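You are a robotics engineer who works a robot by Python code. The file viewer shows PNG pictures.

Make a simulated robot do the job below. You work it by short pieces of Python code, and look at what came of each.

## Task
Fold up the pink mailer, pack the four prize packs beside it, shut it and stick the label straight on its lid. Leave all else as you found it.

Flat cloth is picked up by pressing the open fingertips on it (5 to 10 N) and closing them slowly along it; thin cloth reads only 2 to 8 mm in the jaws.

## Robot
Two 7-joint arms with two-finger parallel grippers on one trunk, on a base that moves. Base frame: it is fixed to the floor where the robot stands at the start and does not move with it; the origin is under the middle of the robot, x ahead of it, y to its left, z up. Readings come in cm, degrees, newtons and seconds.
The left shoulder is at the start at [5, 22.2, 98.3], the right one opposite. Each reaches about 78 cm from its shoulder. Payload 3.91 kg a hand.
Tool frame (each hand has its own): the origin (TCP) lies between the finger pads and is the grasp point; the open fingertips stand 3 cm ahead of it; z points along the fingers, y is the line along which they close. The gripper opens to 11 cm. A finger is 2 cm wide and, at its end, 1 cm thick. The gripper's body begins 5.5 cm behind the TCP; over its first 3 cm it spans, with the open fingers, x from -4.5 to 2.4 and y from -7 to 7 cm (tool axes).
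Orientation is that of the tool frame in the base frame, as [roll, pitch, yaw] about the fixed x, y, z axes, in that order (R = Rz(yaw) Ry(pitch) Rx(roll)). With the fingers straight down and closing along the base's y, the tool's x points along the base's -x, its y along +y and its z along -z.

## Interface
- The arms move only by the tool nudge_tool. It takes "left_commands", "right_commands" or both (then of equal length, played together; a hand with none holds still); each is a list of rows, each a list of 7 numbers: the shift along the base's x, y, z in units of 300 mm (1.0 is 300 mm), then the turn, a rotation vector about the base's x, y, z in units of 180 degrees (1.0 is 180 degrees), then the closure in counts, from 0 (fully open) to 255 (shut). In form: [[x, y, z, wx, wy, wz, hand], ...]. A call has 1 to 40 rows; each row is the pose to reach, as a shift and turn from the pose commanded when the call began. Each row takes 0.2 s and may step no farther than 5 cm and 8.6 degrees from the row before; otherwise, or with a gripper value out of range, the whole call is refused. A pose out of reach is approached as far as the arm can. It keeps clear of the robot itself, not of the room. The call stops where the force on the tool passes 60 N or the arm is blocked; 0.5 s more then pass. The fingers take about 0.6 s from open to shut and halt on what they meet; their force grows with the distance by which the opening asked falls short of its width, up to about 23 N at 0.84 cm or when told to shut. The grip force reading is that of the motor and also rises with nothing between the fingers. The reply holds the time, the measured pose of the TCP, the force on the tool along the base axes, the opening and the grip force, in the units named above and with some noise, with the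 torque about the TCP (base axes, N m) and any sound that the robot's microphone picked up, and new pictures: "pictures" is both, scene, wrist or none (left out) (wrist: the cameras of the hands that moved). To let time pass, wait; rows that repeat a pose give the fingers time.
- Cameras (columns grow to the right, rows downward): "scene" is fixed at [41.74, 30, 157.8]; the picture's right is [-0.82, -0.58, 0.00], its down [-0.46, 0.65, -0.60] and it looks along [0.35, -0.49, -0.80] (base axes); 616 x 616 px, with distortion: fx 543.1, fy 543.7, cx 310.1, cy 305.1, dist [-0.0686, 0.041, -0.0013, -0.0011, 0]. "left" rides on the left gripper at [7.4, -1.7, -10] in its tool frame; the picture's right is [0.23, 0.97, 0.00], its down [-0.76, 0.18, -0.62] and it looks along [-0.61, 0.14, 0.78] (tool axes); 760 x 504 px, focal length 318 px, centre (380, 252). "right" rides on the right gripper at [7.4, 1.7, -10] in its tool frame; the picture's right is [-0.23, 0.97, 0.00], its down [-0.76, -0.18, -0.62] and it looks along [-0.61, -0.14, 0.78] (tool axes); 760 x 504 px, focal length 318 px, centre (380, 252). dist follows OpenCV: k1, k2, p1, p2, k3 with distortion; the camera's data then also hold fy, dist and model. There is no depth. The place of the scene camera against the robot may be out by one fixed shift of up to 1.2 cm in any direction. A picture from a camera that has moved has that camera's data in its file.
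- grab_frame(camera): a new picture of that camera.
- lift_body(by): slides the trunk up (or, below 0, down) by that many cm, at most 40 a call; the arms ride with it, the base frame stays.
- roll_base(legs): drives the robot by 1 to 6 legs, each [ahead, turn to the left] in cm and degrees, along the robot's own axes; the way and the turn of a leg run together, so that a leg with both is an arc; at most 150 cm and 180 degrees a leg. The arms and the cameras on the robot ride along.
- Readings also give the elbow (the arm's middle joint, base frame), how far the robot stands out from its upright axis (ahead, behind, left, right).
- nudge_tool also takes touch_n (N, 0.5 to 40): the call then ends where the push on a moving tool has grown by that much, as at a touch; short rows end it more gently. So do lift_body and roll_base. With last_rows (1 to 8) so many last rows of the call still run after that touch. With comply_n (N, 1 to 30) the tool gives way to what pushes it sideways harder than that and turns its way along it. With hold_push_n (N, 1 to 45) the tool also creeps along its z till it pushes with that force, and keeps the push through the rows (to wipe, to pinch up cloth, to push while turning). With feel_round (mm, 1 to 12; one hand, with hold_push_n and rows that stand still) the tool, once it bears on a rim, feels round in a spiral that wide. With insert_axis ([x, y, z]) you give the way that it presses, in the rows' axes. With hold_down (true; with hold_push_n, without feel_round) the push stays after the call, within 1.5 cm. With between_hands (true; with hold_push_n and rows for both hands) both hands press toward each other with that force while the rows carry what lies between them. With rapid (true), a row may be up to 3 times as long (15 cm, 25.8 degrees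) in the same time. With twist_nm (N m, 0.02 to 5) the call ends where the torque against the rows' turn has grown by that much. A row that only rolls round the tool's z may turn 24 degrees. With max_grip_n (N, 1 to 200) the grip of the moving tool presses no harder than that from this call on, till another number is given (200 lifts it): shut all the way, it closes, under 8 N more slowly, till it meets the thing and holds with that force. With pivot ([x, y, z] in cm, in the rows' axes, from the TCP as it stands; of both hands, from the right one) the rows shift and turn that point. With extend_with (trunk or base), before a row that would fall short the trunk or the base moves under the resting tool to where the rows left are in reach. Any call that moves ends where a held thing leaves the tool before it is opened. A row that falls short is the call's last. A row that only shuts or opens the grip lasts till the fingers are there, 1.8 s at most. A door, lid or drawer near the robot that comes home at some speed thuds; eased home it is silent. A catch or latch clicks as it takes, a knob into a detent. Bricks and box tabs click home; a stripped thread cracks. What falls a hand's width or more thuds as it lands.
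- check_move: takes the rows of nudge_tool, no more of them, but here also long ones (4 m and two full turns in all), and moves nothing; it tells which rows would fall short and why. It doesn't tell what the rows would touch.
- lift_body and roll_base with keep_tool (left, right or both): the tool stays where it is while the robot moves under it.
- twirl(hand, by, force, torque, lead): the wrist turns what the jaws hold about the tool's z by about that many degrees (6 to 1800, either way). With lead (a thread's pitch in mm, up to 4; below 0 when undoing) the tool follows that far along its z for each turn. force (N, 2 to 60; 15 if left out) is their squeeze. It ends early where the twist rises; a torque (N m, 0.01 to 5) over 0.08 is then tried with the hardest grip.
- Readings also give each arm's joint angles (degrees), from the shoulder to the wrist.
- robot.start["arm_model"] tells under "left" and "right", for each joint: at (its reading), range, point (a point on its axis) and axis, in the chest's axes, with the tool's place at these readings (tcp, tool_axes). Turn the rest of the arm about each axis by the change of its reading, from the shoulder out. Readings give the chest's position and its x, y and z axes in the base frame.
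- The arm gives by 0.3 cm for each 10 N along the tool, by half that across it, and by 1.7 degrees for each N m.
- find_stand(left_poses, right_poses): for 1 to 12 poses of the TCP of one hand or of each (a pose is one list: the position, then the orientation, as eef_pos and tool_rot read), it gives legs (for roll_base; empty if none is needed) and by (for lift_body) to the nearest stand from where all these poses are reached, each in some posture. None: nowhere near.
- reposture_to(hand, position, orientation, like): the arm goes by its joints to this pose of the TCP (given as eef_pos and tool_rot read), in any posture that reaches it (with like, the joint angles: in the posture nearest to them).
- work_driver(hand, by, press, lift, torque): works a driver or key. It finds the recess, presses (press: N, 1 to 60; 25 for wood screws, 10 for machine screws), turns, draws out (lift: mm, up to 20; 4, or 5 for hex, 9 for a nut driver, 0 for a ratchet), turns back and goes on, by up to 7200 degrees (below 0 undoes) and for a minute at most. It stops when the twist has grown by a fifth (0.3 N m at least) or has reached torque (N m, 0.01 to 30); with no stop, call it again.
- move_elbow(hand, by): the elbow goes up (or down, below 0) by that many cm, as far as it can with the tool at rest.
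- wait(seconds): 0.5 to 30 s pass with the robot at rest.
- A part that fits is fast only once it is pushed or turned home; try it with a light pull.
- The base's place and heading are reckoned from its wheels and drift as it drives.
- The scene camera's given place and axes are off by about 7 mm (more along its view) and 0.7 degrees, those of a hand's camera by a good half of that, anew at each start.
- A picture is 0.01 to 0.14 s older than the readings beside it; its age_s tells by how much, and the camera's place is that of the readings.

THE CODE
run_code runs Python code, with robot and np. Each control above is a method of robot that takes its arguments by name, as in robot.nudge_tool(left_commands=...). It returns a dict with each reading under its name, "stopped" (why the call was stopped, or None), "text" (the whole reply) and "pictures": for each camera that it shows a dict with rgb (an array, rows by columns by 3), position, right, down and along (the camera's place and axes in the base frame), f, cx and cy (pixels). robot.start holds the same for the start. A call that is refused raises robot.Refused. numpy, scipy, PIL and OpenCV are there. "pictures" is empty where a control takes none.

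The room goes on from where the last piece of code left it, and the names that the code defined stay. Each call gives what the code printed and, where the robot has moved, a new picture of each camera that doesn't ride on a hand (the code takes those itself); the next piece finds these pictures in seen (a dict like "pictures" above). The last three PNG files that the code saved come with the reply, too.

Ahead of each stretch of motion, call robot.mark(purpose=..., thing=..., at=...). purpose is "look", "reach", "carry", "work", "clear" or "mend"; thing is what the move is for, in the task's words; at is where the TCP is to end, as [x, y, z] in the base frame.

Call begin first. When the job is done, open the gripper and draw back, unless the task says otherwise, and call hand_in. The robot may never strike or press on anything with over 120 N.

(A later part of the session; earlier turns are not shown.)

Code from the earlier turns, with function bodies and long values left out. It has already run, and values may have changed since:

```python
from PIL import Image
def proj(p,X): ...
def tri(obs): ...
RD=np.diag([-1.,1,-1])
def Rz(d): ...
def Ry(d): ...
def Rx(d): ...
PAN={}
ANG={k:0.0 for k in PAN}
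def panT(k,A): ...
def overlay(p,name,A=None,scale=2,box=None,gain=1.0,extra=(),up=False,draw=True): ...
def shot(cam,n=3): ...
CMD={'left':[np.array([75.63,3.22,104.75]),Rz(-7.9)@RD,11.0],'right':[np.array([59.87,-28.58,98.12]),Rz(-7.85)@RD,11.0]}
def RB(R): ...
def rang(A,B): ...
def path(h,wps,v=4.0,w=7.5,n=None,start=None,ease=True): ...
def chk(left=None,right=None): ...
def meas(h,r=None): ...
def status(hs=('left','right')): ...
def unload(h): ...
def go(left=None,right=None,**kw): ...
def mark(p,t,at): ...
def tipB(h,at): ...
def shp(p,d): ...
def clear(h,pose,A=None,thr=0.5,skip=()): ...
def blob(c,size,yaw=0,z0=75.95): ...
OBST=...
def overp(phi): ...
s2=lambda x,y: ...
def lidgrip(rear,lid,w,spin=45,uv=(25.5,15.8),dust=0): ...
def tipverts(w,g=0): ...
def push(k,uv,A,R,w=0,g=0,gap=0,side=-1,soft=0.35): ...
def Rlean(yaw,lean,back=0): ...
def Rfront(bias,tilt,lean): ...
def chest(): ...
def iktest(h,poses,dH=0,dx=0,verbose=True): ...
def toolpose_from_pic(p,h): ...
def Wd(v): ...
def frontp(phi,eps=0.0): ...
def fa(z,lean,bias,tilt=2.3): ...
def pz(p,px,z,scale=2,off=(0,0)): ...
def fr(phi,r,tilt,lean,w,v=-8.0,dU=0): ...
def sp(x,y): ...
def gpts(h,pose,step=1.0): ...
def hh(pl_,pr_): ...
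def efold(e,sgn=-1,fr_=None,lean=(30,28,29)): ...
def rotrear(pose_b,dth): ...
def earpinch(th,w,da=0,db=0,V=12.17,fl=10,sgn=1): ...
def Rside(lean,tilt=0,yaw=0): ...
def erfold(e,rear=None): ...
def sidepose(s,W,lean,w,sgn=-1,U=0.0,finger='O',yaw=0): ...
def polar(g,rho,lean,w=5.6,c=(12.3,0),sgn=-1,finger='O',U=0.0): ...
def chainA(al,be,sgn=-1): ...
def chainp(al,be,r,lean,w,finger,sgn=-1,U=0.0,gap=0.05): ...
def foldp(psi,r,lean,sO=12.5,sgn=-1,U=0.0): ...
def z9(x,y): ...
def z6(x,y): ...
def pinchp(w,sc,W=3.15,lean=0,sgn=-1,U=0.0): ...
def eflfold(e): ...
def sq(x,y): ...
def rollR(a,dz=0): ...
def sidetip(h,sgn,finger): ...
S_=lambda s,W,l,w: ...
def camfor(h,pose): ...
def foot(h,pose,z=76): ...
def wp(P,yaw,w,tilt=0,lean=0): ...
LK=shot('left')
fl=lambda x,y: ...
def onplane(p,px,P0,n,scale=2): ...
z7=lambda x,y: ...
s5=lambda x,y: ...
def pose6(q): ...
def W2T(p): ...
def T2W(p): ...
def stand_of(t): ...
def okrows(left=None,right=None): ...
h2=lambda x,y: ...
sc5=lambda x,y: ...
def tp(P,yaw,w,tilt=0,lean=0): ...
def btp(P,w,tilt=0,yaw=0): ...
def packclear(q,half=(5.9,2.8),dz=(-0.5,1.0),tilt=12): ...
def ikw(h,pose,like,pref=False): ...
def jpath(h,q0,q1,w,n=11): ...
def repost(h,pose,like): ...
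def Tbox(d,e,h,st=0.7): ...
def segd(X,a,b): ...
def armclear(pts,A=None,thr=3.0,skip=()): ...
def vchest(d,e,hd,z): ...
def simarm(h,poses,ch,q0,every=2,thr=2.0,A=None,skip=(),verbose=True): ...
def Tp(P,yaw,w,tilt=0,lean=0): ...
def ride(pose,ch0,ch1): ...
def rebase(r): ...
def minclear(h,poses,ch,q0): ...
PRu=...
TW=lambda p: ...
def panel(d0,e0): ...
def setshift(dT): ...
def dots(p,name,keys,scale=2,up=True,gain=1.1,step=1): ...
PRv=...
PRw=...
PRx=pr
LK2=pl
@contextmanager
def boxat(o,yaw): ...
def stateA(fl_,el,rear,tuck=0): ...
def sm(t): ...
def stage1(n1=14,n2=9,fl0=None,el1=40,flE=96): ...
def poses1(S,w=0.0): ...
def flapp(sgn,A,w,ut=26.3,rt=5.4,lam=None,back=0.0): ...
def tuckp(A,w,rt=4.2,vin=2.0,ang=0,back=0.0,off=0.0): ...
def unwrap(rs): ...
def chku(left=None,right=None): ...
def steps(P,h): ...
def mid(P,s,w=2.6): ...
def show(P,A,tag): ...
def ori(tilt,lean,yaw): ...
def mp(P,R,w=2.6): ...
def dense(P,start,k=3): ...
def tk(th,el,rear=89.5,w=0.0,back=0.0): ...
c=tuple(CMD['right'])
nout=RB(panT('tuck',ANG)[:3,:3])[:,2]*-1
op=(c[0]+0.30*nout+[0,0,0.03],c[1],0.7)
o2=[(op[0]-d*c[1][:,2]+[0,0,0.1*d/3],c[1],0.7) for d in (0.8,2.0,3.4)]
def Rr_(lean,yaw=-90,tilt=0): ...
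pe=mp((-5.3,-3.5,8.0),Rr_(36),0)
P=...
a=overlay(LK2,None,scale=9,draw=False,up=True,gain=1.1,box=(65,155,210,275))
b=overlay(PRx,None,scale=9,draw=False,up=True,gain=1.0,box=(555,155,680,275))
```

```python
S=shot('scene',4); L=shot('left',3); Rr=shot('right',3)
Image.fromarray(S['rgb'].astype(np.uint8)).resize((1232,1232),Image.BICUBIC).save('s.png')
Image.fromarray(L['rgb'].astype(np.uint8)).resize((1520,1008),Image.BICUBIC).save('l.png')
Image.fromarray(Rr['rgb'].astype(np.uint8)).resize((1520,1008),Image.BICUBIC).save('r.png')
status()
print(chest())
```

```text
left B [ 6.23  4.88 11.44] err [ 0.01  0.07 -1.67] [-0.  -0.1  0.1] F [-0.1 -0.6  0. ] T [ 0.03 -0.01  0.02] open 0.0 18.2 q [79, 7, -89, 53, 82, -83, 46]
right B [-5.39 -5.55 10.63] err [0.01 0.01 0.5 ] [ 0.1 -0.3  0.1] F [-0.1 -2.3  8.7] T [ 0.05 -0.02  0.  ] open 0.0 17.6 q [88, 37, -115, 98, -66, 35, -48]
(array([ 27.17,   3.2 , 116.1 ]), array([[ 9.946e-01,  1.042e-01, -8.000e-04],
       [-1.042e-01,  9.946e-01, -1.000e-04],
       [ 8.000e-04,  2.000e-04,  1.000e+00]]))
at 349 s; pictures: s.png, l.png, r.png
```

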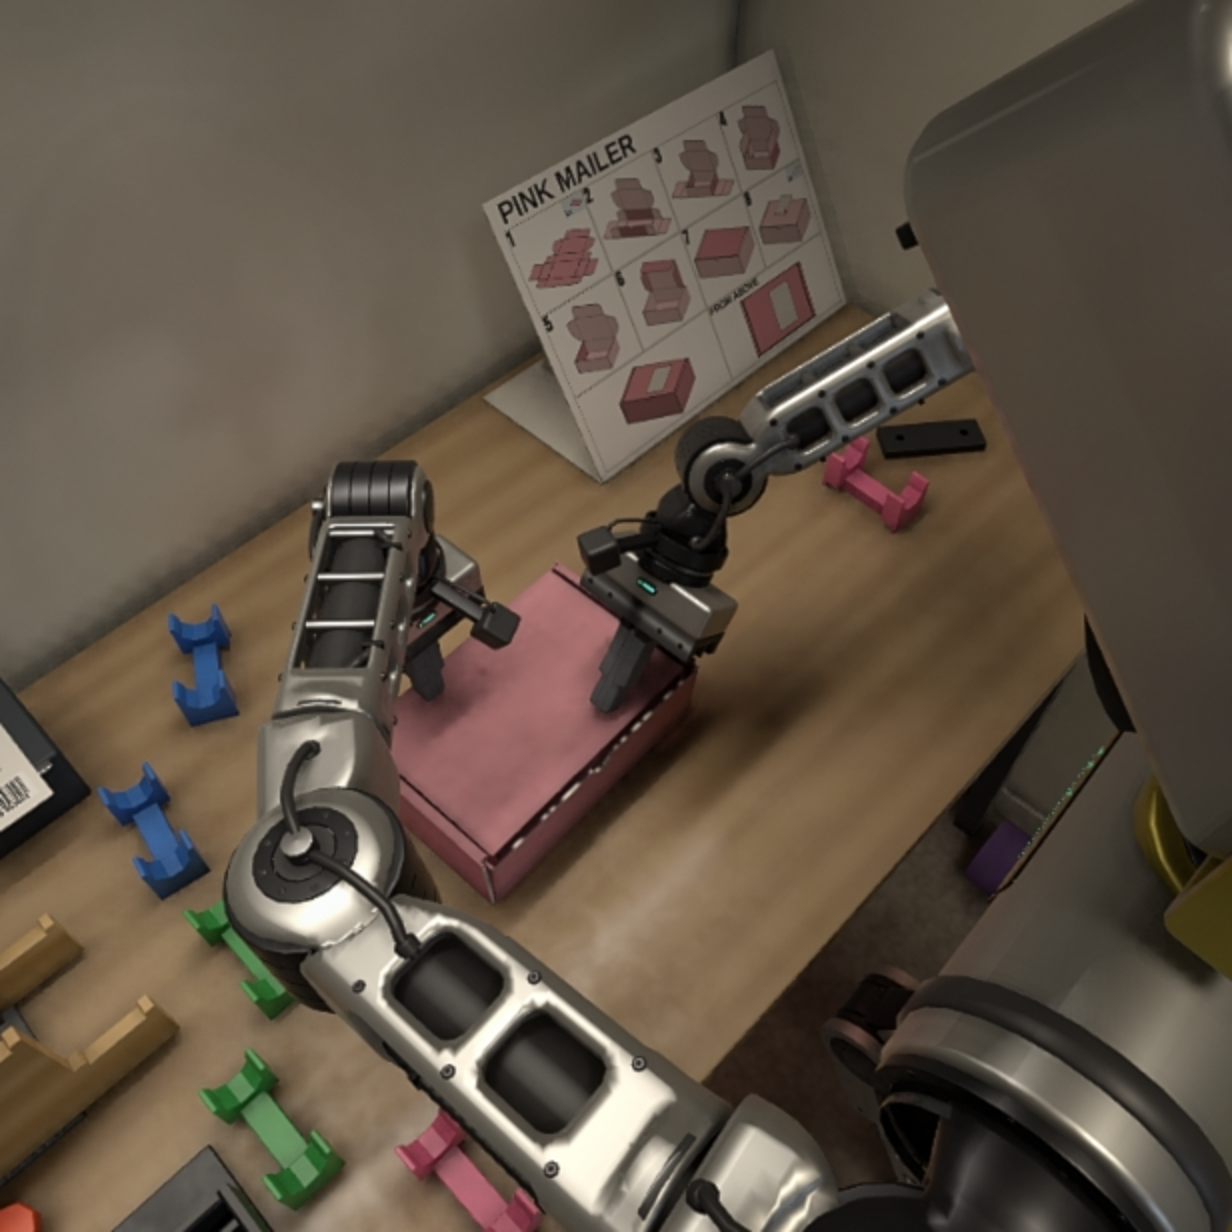

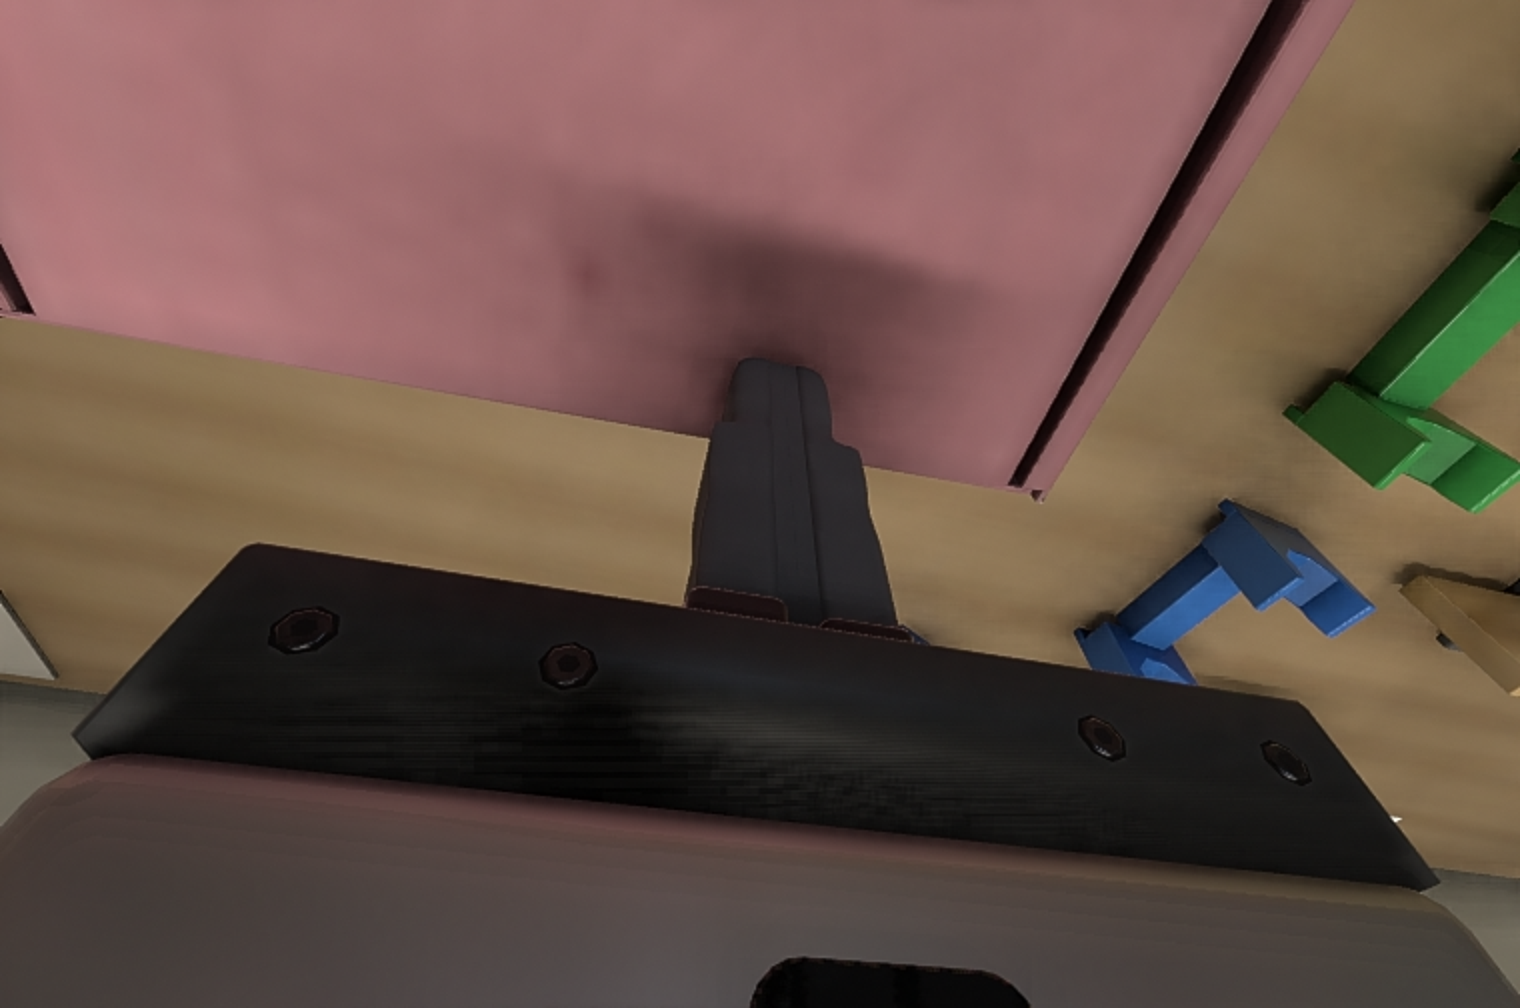

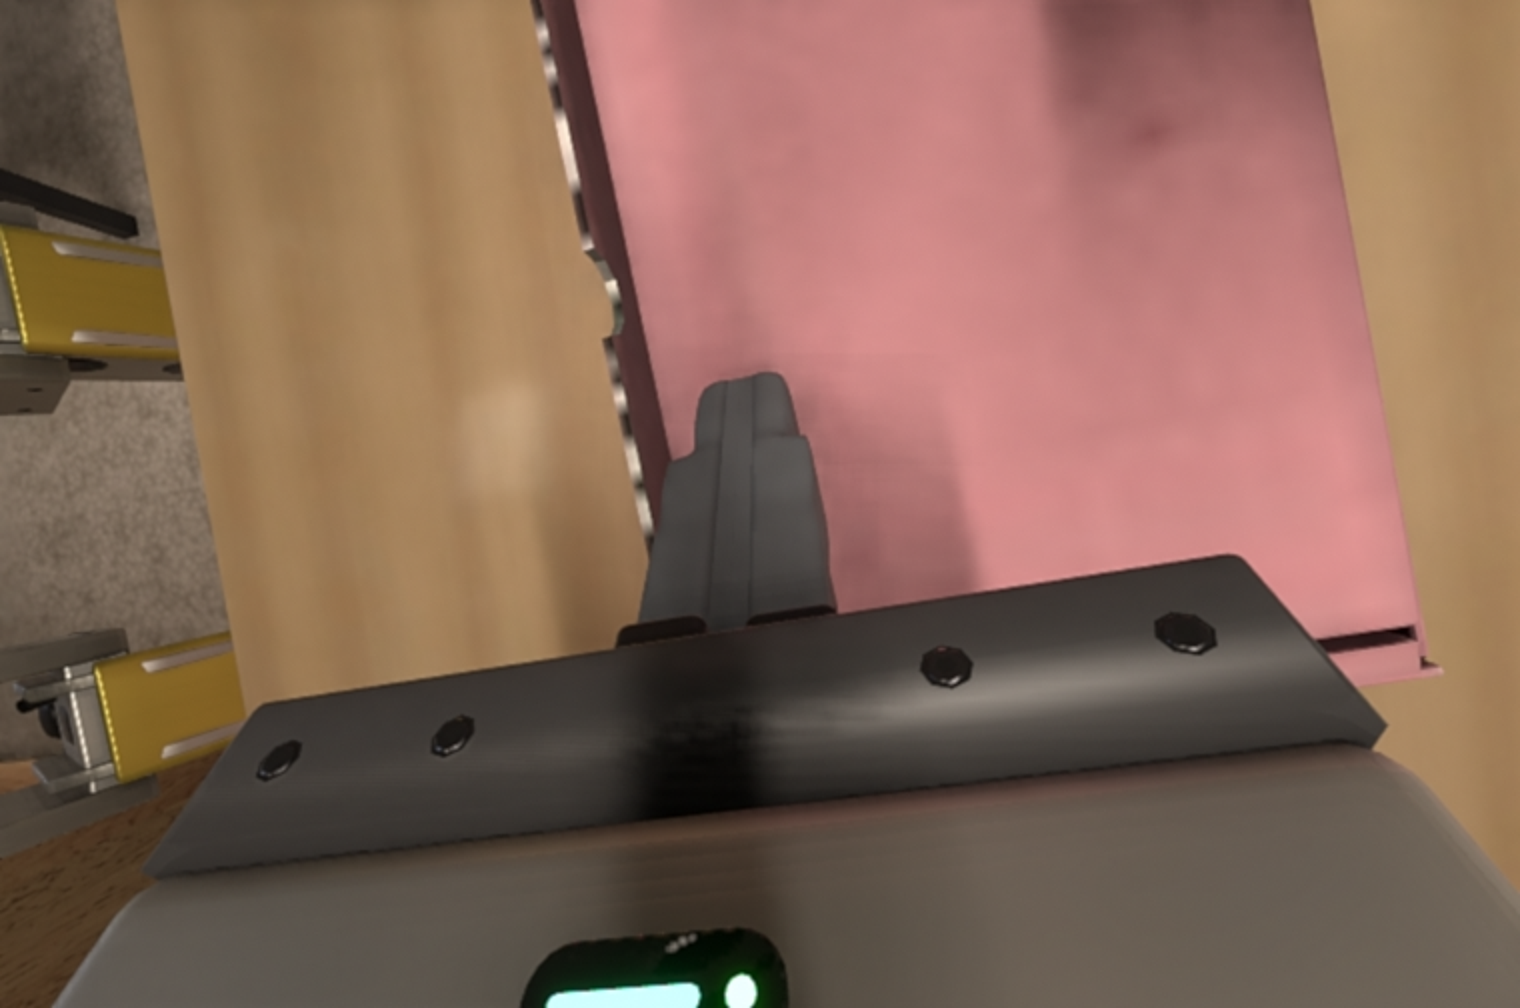

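```python
def cropf(p,box,scale,name,flip=True,gain=1.0):
    a=np.clip(p['rgb'].astype(float)*gain,0,255).astype(np.uint8)
    im=Image.fromarray(a).crop(box); im=im.resize((int(im.width*scale),int(im.height*scale)),Image.LANCZOS)
    if flip: im=im.rotate(180)
    im.save(name)
cropf(LK2,(45,135,230,295),7,'a.png',gain=1.2)
cropf(PRx,(535,135,700,295),7,'b.png',gain=1.2)
S8=shot('scene',10)
cropf(S8,(330,70,430,190),10,'c.png',flip=False,gain=1.6)
for n,p in (('LK',LK),('LK2',LK2),('PRu',PRu),('PRv',PRv),('PRw',PRw),('PRx',PRx)): print(n,(W2T(np.array(p['position']))-[0,0,76]).round(1))
```

```text
LK [ 5.  94.2 36.3]
LK2 [  3.9 100.1  36.3]
PRu [  4.5 114.3  40.7]
PRv [ 45.5 109.3  28.6]
PRw [ 49.8 112.6  14.6]
PRx [ 3.1 70.4 38.1]
at 349 s; pictures: a.png, b.png, c.png
```

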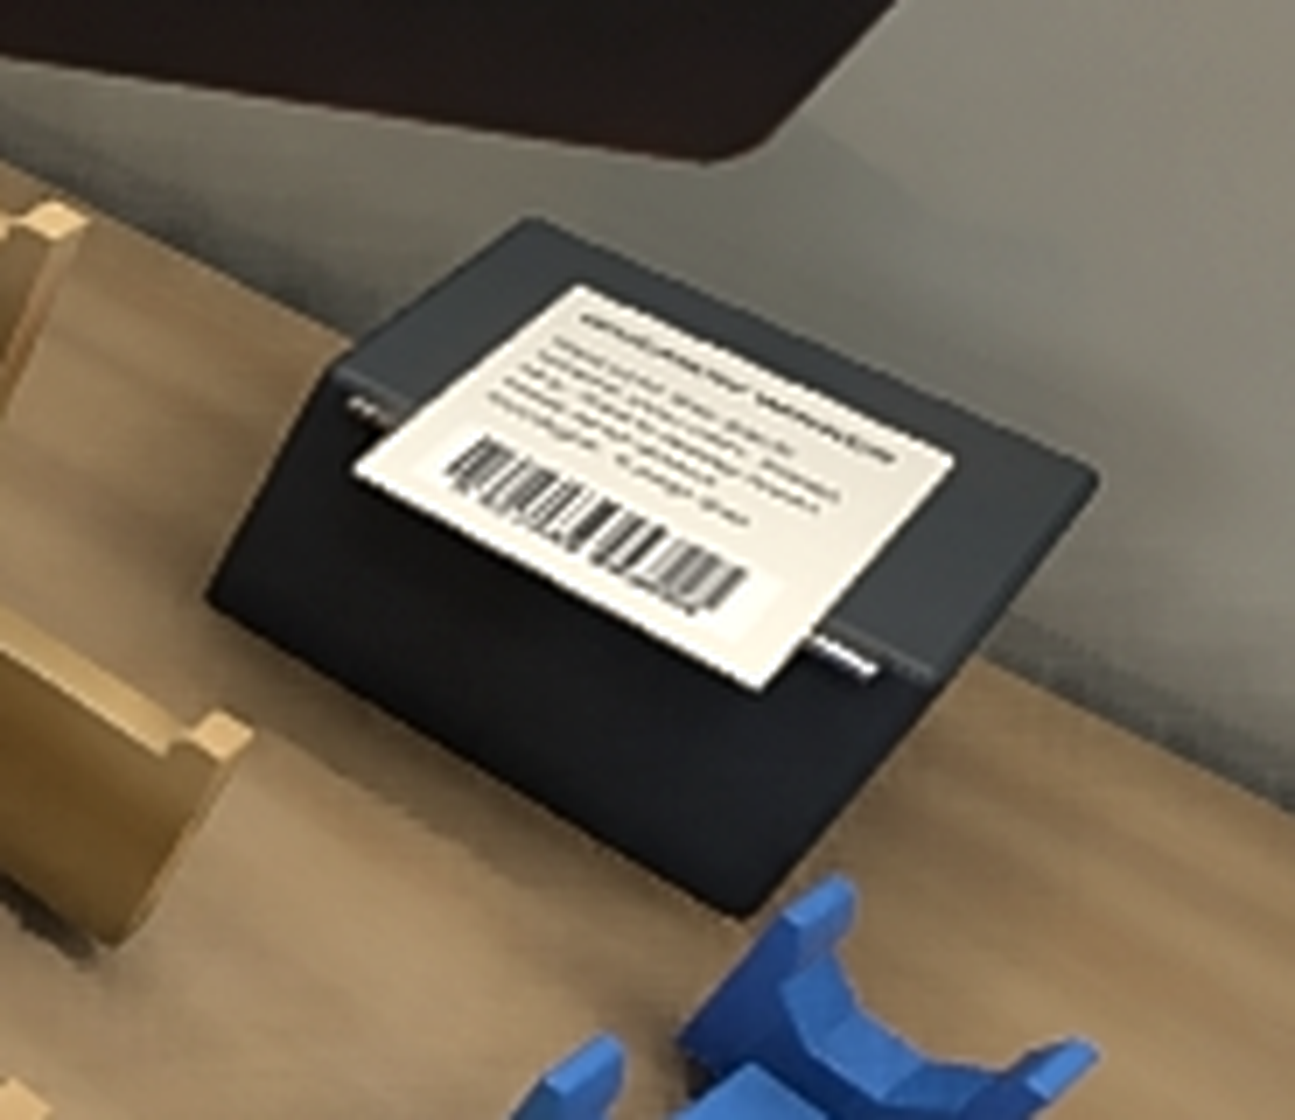

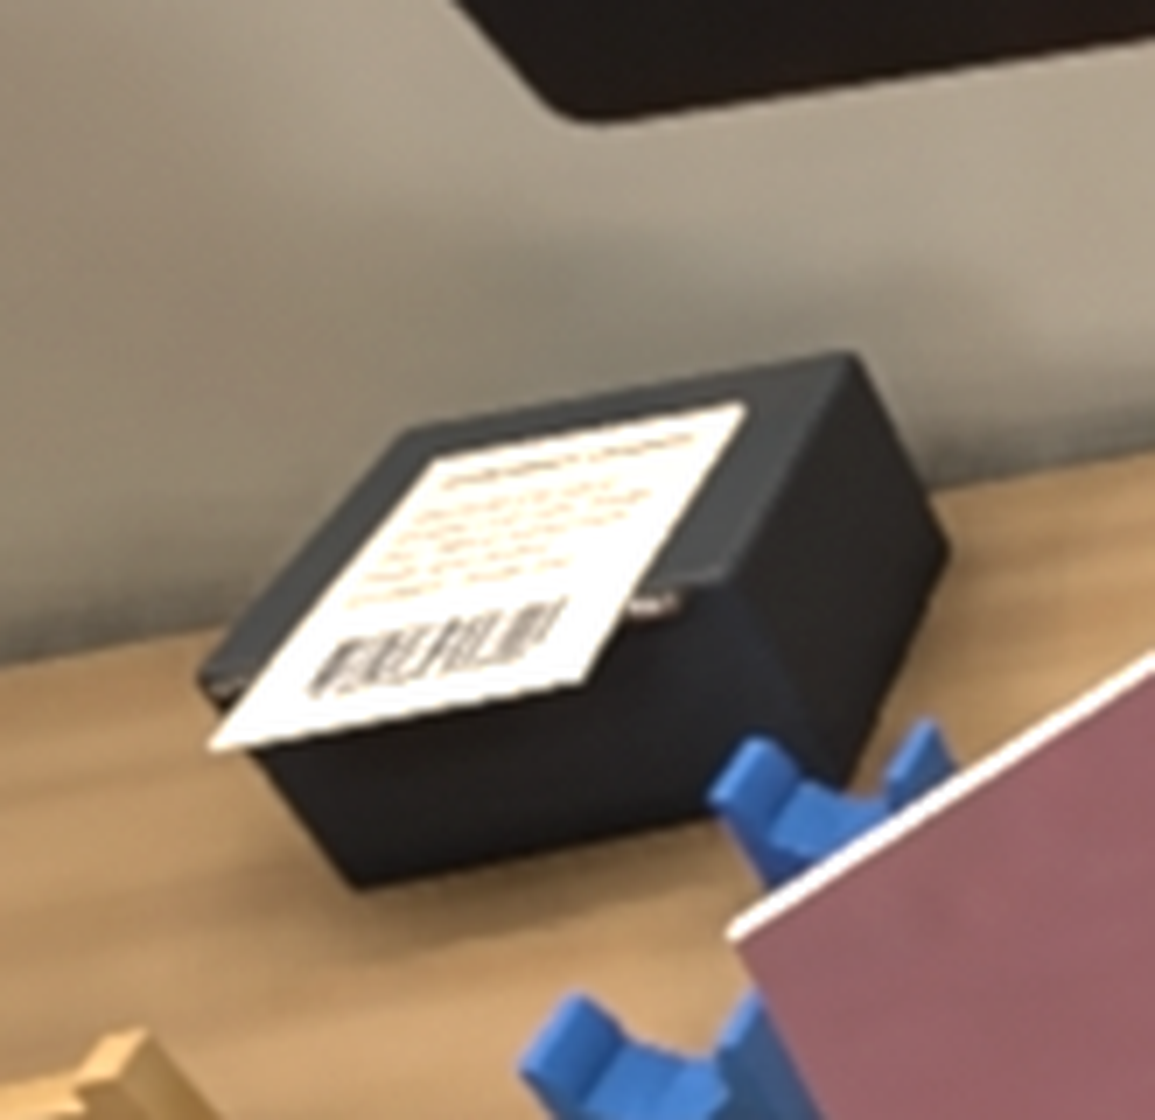

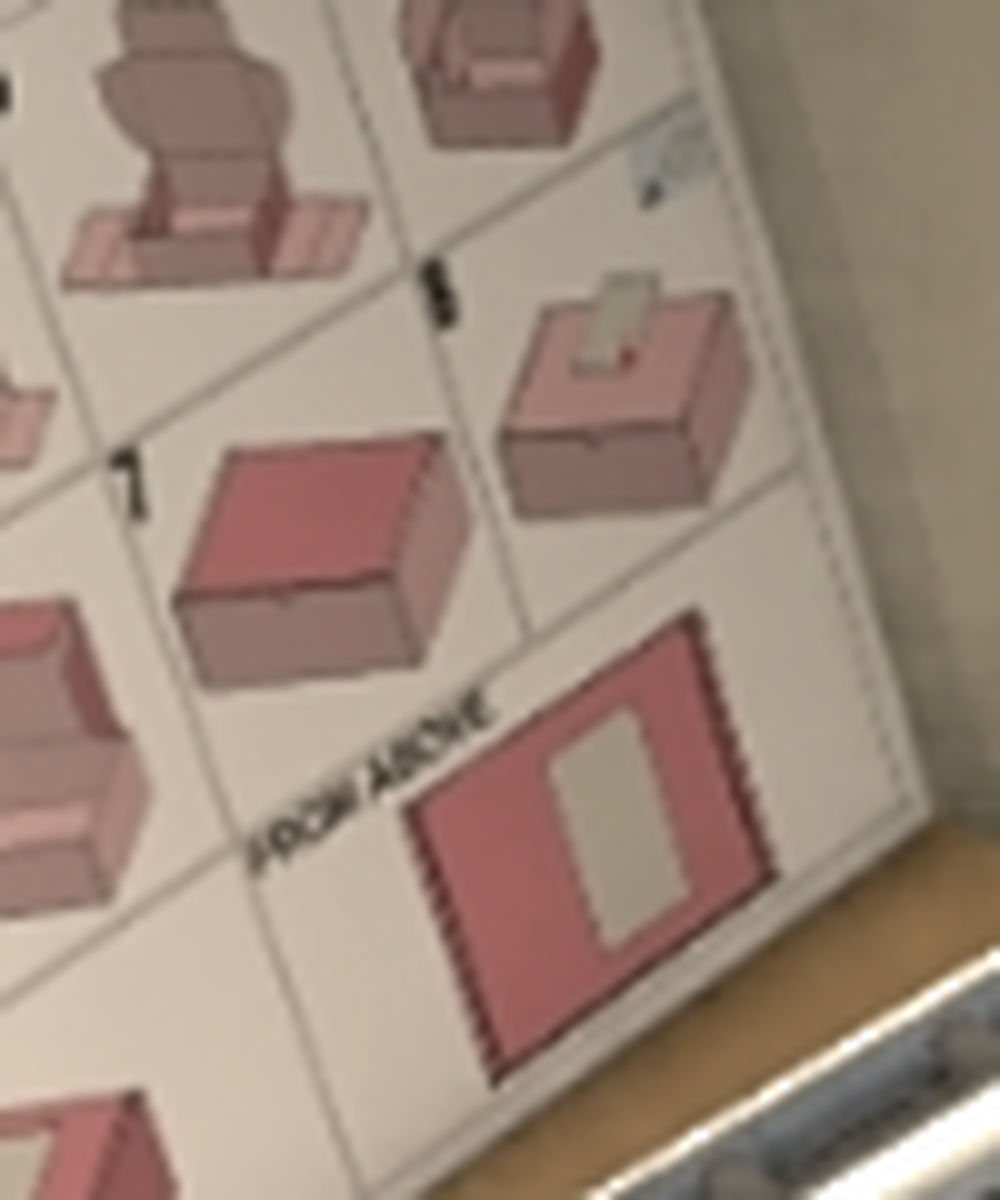

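```python
import cv2
src=np.float32([(402,806),(697,610),(778,874),(495,1087)]); dst=np.float32([(0,0),(240,0),(240,160),(0,160)])
H=cv2.getPerspectiveTransform(src,dst)
print(cv2.perspectiveTransform(np.float32([[(548,762),(630,707),(692,893),(611,952)]]),H).round(1))
im=np.array(Image.open('c.png')); M=np.array([[4,0,100],[0,4,100],[0,0,1.]])@H
Image.fromarray(cv2.warpPerspective(im,M,(1160,840))).save('d.png')
def unf(box,scale,x,y):
    W=(box[2]-box[0])*scale; Hh=(box[3]-box[1])*scale
    return box[0]+(W-x)/scale-0.5, box[1]+(Hh-y)/scale-0.5
bA=(45,135,230,295); bB=(535,135,700,295)
cA=dict(NL=(353,468),NR=(762,691),FR=(956,459),FL=(577,284),DFL=(528,215),DFR=(1102,475),DNR=(938,682),DNL=(330,372),BNR=(745,921),BNL=(207,598))
cB=dict(NL=(207,749),NR=(585,681),FR=(747,403),FL=(433,461),DFL=(408,430),DFR=(853,350),DNR=(724,574),DNL=(198,675),BNL=(357,890))
for k in cB:
    X,e=tri([(LK2,*unf(bA,7,*cA[k])),(PRx,*unf(bB,7,*cB[k]))]); print(k,(W2T(X)-[0,0,76]).round(2),e)
cropf(S8,(0,325,70,445),10,'e.png',flip=False,gain=1.5)
```

```text
[[[102.8  25.2]
  [170.7  25.5]
  [173.3 137.6]
  [104.3 137.1]]]
NL [ 49.73 109.03   7.38] [0.01, 0.01]
NR [ 49.92 101.39   7.19] [0.04, 0.04]
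FR [ 61.42 101.52   7.36] [0.06, 0.06]
FL [ 60.98 109.09   7.54] [0.04, 0.04]
DFL [ 63.99 111.22   7.09] [0.0, 0.0]
DFR [63.58 99.45  7.32] [0.03, 0.03]
DNR [53.18 99.46  7.23] [0.03, 0.03]
DNL [ 53.14 111.01   7.16] [0.07, 0.07]
BNL [5.3240e+01 1.1106e+02 4.0000e-02] [0.0, 0.0]
at 349 s; pictures: d.png, e.png
```

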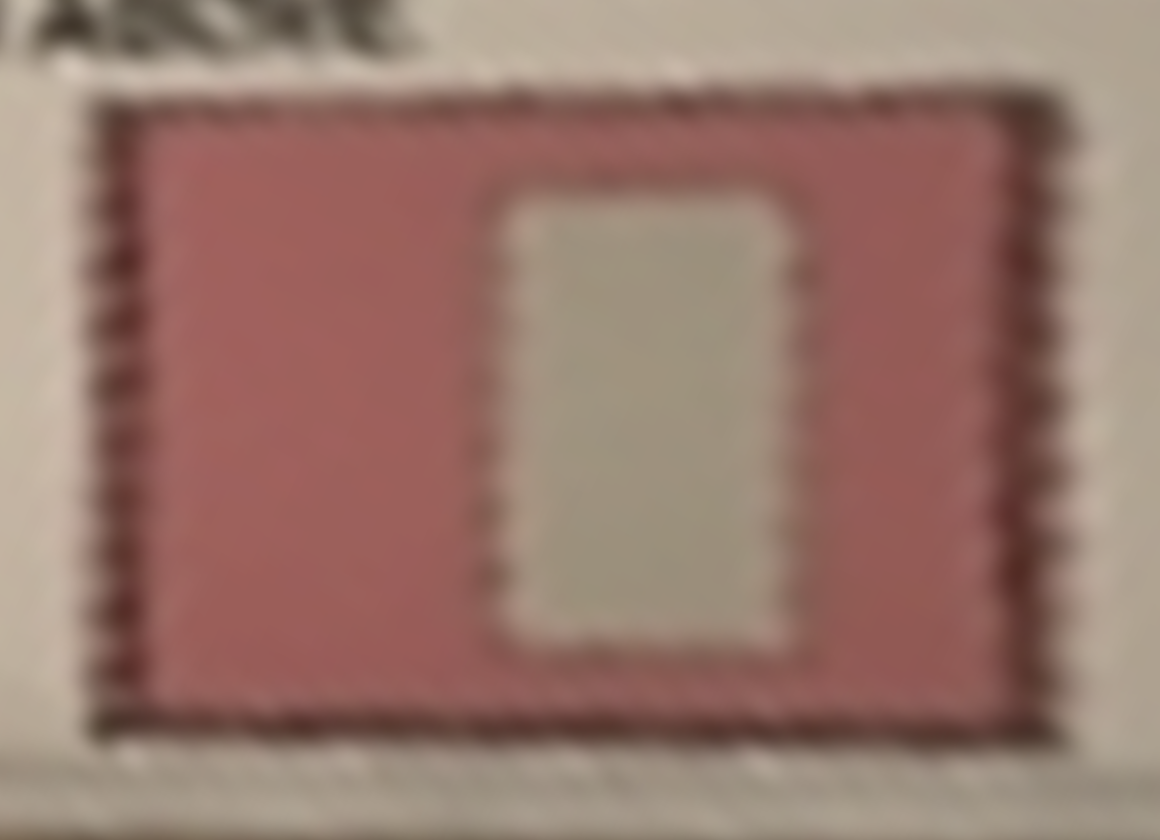

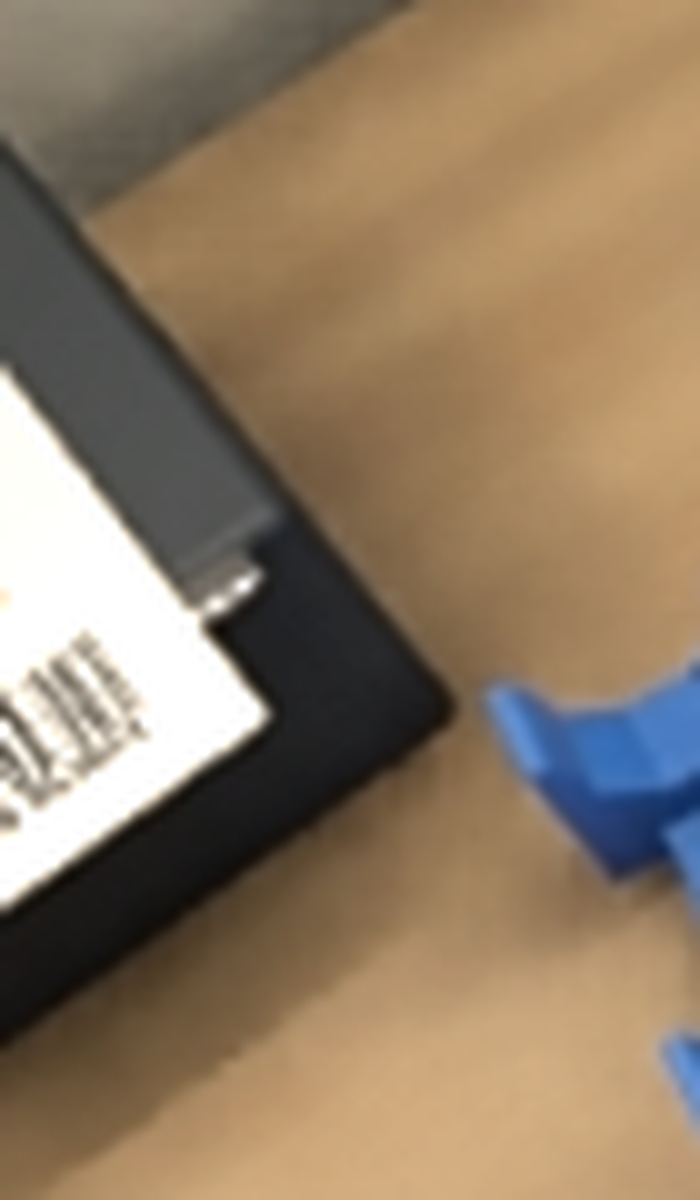

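```python
cropf(S8,(295,165,365,225),14,'c.png',flip=False,gain=1.6)
CMD['left'][0]=unload('left'); CMD['left'][1]=meas('left')[1]
def Rp(pitch,yawW): # fingers forward, pitched down, camera on the right
    return Rz(yawW)@Ry(-(90-pitch))@Rz(90)@RD
print(Rp(28,0).round(2))
def lp(P,pitch,w,yawT=0):
    R=Rp(pitch,yawT-8); return (T2W(np.array(P,float)+[0,0,76])-3*R[:,2],R,w)
for pitch in (20,25,28,32,36):
    g=lp((52.1,105.1,7.0),pitch,3)
    print(pitch,clear('left',g,None,2.5,skip=tuple(PAN)))
    for dH in (0,-5,-10):
        cp,cR=chest(); simarm('left',[g],(cp+[0,0,dH],cR),[60,10,-80,40,80,-20,90],skip=tuple(PAN))
for k in ('woodN','woodF','disp'): X=W2T(OBST[k])-[0,0,76] if OBST[k].ndim==1 else np.array([W2T(x) for x in OBST[k]])-[0,0,76]; print(k,X.min(0).round(1),X.max(0).round(1))
print(list(OBST))
```

```text
[[-0.   -0.47  0.88]
 [-1.    0.    0.  ]
 [-0.   -0.88 -0.47]]
20 body2/green2:2.0 body2/blue1:1.7 wrist/woodN:0.8 f+b/woodF:1.1 body/woodF:-1.0 body2/woodF:2.0 f+/disp:2.4 f-/disp:2.2
0 tip [ 52.1 105.1   7. ] [47, 32, -50, 47, 15, -6, 132] 0.0 elb [  4. 106.  23.] D 55.4 fore/woodN:1.1 wr/woodN:-0.9 | body2/green2:2.0 body2/blue1:1.7 wrist/woodN:0.8 f+b/woodF:1.1 body/woodF:-1.0 body2/woodF:2.0
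0 tip [ 52.1 105.1   7. ] [51, 39, -57, 58, 17, -14, 138] 0.0 elb [  3. 108.  21.] D 53.2 fore/woodN:1.0 wr/woodN:-0.9 | body2/green2:2.0 body2/blue1:1.7 wrist/woodN:0.8 f+b/woodF:1.1 body/woodF:-1.0 body2/woodF:2.0
0 tip [ 52.1 105.1   7. ] [57, 44, -63, 65, 22, -19, 139] 0.0 elb [  3. 110.  19.] D 51.5 fore/woodN:0.9 wr/woodN:-0.9 | body2/green2:2.0 body2/blue1:1.7 wrist/woodN:0.8 f+b/woodF:1.1 body/woodF:-1.0 body2/woodF:2.0
25 body2/blue1:2.2 wrist/woodN:0.8 f+b/woodF:1.7 body/woodF:-0.5 body2/woodF:2.4 f-/disp:2.0
0 tip [ 52.1 105.1   7. ] [53, 35, -64, 48, 26, -10, 132] 0.0 elb [  5. 107.  26.] D 55.2 fore/woodN:1.4 wr/woodN:-0.6 | wrist/woodN:0.8 f+b/woodF:1.7 body/woodF:-0.5
0 tip [ 52.1 105.1   7. ] [58, 41, -68, 58, 29, -17, 135] 0.0 elb [  4. 109.  23.] D 53.2 fore/woodN:1.4 wr/woodN:-0.6 | wrist/woodN:0.8 f+b/woodF:1.7 body/woodF:-0.5
0 tip [ 52.1 105.1   7. ] [64, 45, -72, 64, 35, -22, 134] 0.0 elb [  4. 111.  21.] D 51.7 fore/woodN:1.3 wr/woodN:-0.6 | wrist/woodN:0.8 f+b/woodF:1.7 body/woodF:-0.5
28 wrist/woodN:0.8 f+b/woodF:2.1 body/woodF:0.0 f-/disp:2.0
0 tip [ 52.1 105.1   7. ] [58, 36, -72, 48, 35, -12, 131] 0.0 elb [  6. 107.  27.] D 55.2 fore/woodN:1.9 wr/woodN:-0.1 | wrist/woodN:0.8 body/woodF:0.0 f-/disp:2.0
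0 tip [ 52.1 105.1   7. ] [62, 42, -74, 57, 37, -18, 132] 0.0 elb [  5. 109.  25.] D 53.3 fore/woodN:1.9 wr/woodN:-0.1 | wrist/woodN:0.8 body/woodF:0.0 f-/disp:2.0
0 tip [ 52.1 105.1   7. ] [68, 45, -77, 64, 42, -24, 130] 0.0 elb [  5. 111.  22.] D 51.9 fore/woodN:1.7 wr/woodN:-0.1 | wrist/woodN:0.8 body/woodF:0.0 f-/disp:2.0
32 wrist/woodN:0.8 body/woodF:0.6 f-/disp:1.9
0 tip [ 52.1 105.1   7. ] [63, 36, -81, 47, 48, -14, 124] 0.0 elb [  7. 107.  29.] D 55.3 fore/woodN:2.7 wr/woodN:0.7 | wrist/woodN:0.8 body/woodF:0.6 f-/disp:1.9
0 tip [ 52.1 105.1   7. ] [67, 41, -80, 56, 48, -21, 126] 0.0 elb [  6. 109.  26.] D 53.6 fore/woodN:2.6 wr/woodN:0.7 | wrist/woodN:0.8 body/woodF:0.6 f-/disp:1.9
0 tip [ 52.1 105.1   7. ] [72, 45, -80, 62, 51, -27, 124] 0.0 elb [  5. 110.  23.] D 52.3 fore/woodN:2.5 wr/woodN:0.7 | wrist/woodN:0.8 body/woodF:0.6 f-/disp:1.9
36 wrist/woodN:1.2 body/woodF:1.3 f-/disp:1.8
0 tip [ 52.1 105.1   7. ] [66, 36, -85, 45, 61, -17, 115] 0.0 elb [  7. 107.  30.] D 55.6 wr/woodN:1.7 | wrist/woodN:1.2 body/woodF:1.3 f-/disp:1.8
0 tip [ 52.1 105.1   7. ] [70, 40, -83, 54, 58, -25, 118] 0.0 elb [  7. 109.  27.] D 54.0 wr/woodN:1.7 | wrist/woodN:1.2 body/woodF:1.3 f-/disp:1.8
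0 tip [ 52.1 105.1   7. ] [74, 43, -82, 60, 59, -31, 118] 0.0 elb [  6. 110.  24.] D 52.8 wr/woodN:1.7 | wrist/woodN:1.2 body/woodF:1.3 f-/disp:1.8
woodN [ 31.  104.7  -0. ] [ 32.3 147.2  33. ]
woodF [ 41.6 106.7  -0. ] [ 43.  149.2  33. ]
disp [54. 99. -0.] [ 65.3 110.7   6.7]
['pinkR', 'pinkL', 'green1', 'green2', 'blue1', 'blue2', 'card', 'woodN', 'woodF', 'disp', 'wall']
at 349 s; pictures: c.png
```

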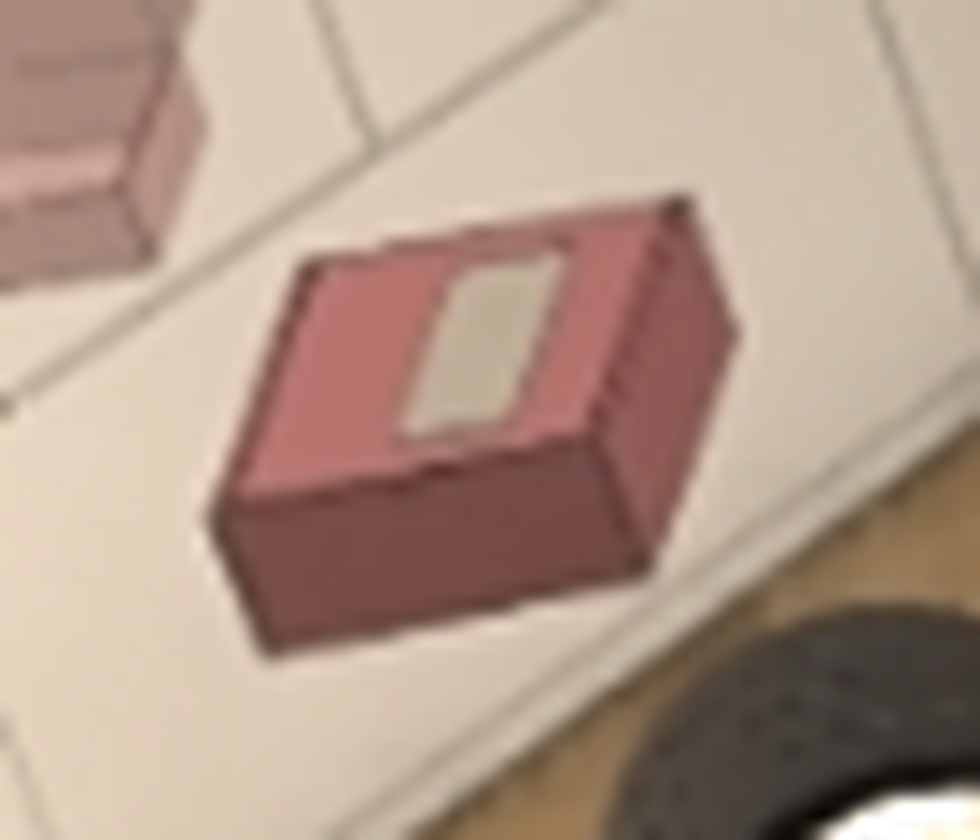

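```python
def drawobs(p,name,keys,scale=2,flip=True,gain=1.2,extra=None):
    a=np.clip(p['rgb'].astype(float)*gain,0,255).astype(np.uint8)
    im=Image.fromarray(a).resize((int(a.shape[1]*scale),int(a.shape[0]*scale)),Image.BICUBIC); d=ImageDraw.Draw(im)
    for k in keys:
        X=OBST[k] if isinstance(k,str) else k
        for x in X[::max(1,len(X)//400)]:
            u,v=proj(p,x)[:2]; u=(u+.5)*scale; v=(v+.5)*scale; d.ellipse((u-1,v-1,u+1,v+1),fill=(255,0,0))
    if flip: im=im.rotate(180)
    im.save(name)
from PIL import ImageDraw
drawobs(LK2,'a.png',['woodN','woodF'])
drawobs(PRx,'b.png',['woodN','woodF'])
cropf(S8,(0,400,160,616),6,'c.png',flip=False,gain=1.4)
for k in ('woodN','woodF'):
    X=np.array([W2T(x) for x in OBST[k]])-[0,0,76]
    print(k,[(round(e,1),round(X[np.abs(X[:,1]-e)<0.01,2].max(),1)) for e in np.unique(X[:,1].round(3))][:20])
```

```text
Traceback (most recent call last):
  File "code200", line 11, in <module>
    drawobs(LK2,'a.png',['woodN','woodF'])
    ~~~~~~~^^^^^^^^^^^^^^^^^^^^^^^^^^^^^^^
  File "code200", line 7, in drawobs
    u,v=proj(p,x)[:2]; u=(u+.5)*scale; v=(v+.5)*scale; d.ellipse((u-1,v-1,u+1,v+1),fill=(255,0,0))
    ^^^
ValueError: not enough values to unpack (expected 2, got 1)
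at 349 s; pictures: none, as the robot has not moved
```

```python
def drawobs(p,name,keys,scale=2,flip=True,gain=1.2,extra=None):
    a=np.clip(p['rgb'].astype(float)*gain,0,255).astype(np.uint8)
    im=Image.fromarray(a).resize((int(a.shape[1]*scale),int(a.shape[0]*scale)),Image.BICUBIC); d=ImageDraw.Draw(im)
    for k in keys:
        X=OBST[k] if isinstance(k,str) else k
        for u,v in proj(p,X)[:,:2]:
            u=(u+.5)*scale; v=(v+.5)*scale
            if abs(u)<5000 and abs(v)<5000: d.ellipse((u-1,v-1,u+1,v+1),fill=(255,0,0))
    if flip: im=im.rotate(180)
    im.save(name)
drawobs(LK2,'a.png',['woodN','woodF'])
drawobs(PRx,'b.png',['woodN','woodF'])
cropf(S8,(0,400,160,616),6,'c.png',flip=False,gain=1.4)
for k in ('woodN','woodF'):
    X=np.array([W2T(x) for x in OBST[k]])-[0,0,76]
    print(k,[(float(round(e,1)),float(round(X[np.abs(X[:,1]-e)<0.01,2].max(),1))) for e in np.unique(X[:,1].round(3))][:20])
```

```text
woodN [(104.7, 6.2), (105.7, 6.2), (106.7, 6.2), (107.7, 6.2), (108.7, 6.2), (109.8, 6.2), (110.7, 14.3), (110.8, 6.2), (111.7, 14.3), (111.8, 6.2), (112.7, 14.3), (112.8, 6.2), (113.8, 14.3), (113.8, 6.2), (114.8, 14.3), (114.8, 6.2), (115.8, 14.3), (115.8, 6.2), (116.6, 22.3), (116.8, 14.3)]
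woodF [(106.7, 6.2), (107.7, 6.2), (108.7, 6.2), (109.7, 6.2), (110.7, 6.2), (111.8, 6.2), (112.7, 14.3), (112.8, 6.2), (113.7, 14.3), (113.8, 6.2), (114.7, 14.3), (114.8, 6.2), (115.8, 14.3), (115.8, 6.2), (116.8, 14.3), (116.8, 6.2), (117.8, 14.3), (117.8, 6.2), (118.6, 22.3), (118.8, 14.3)]
at 349 s; pictures: a.png, b.png, c.png
```

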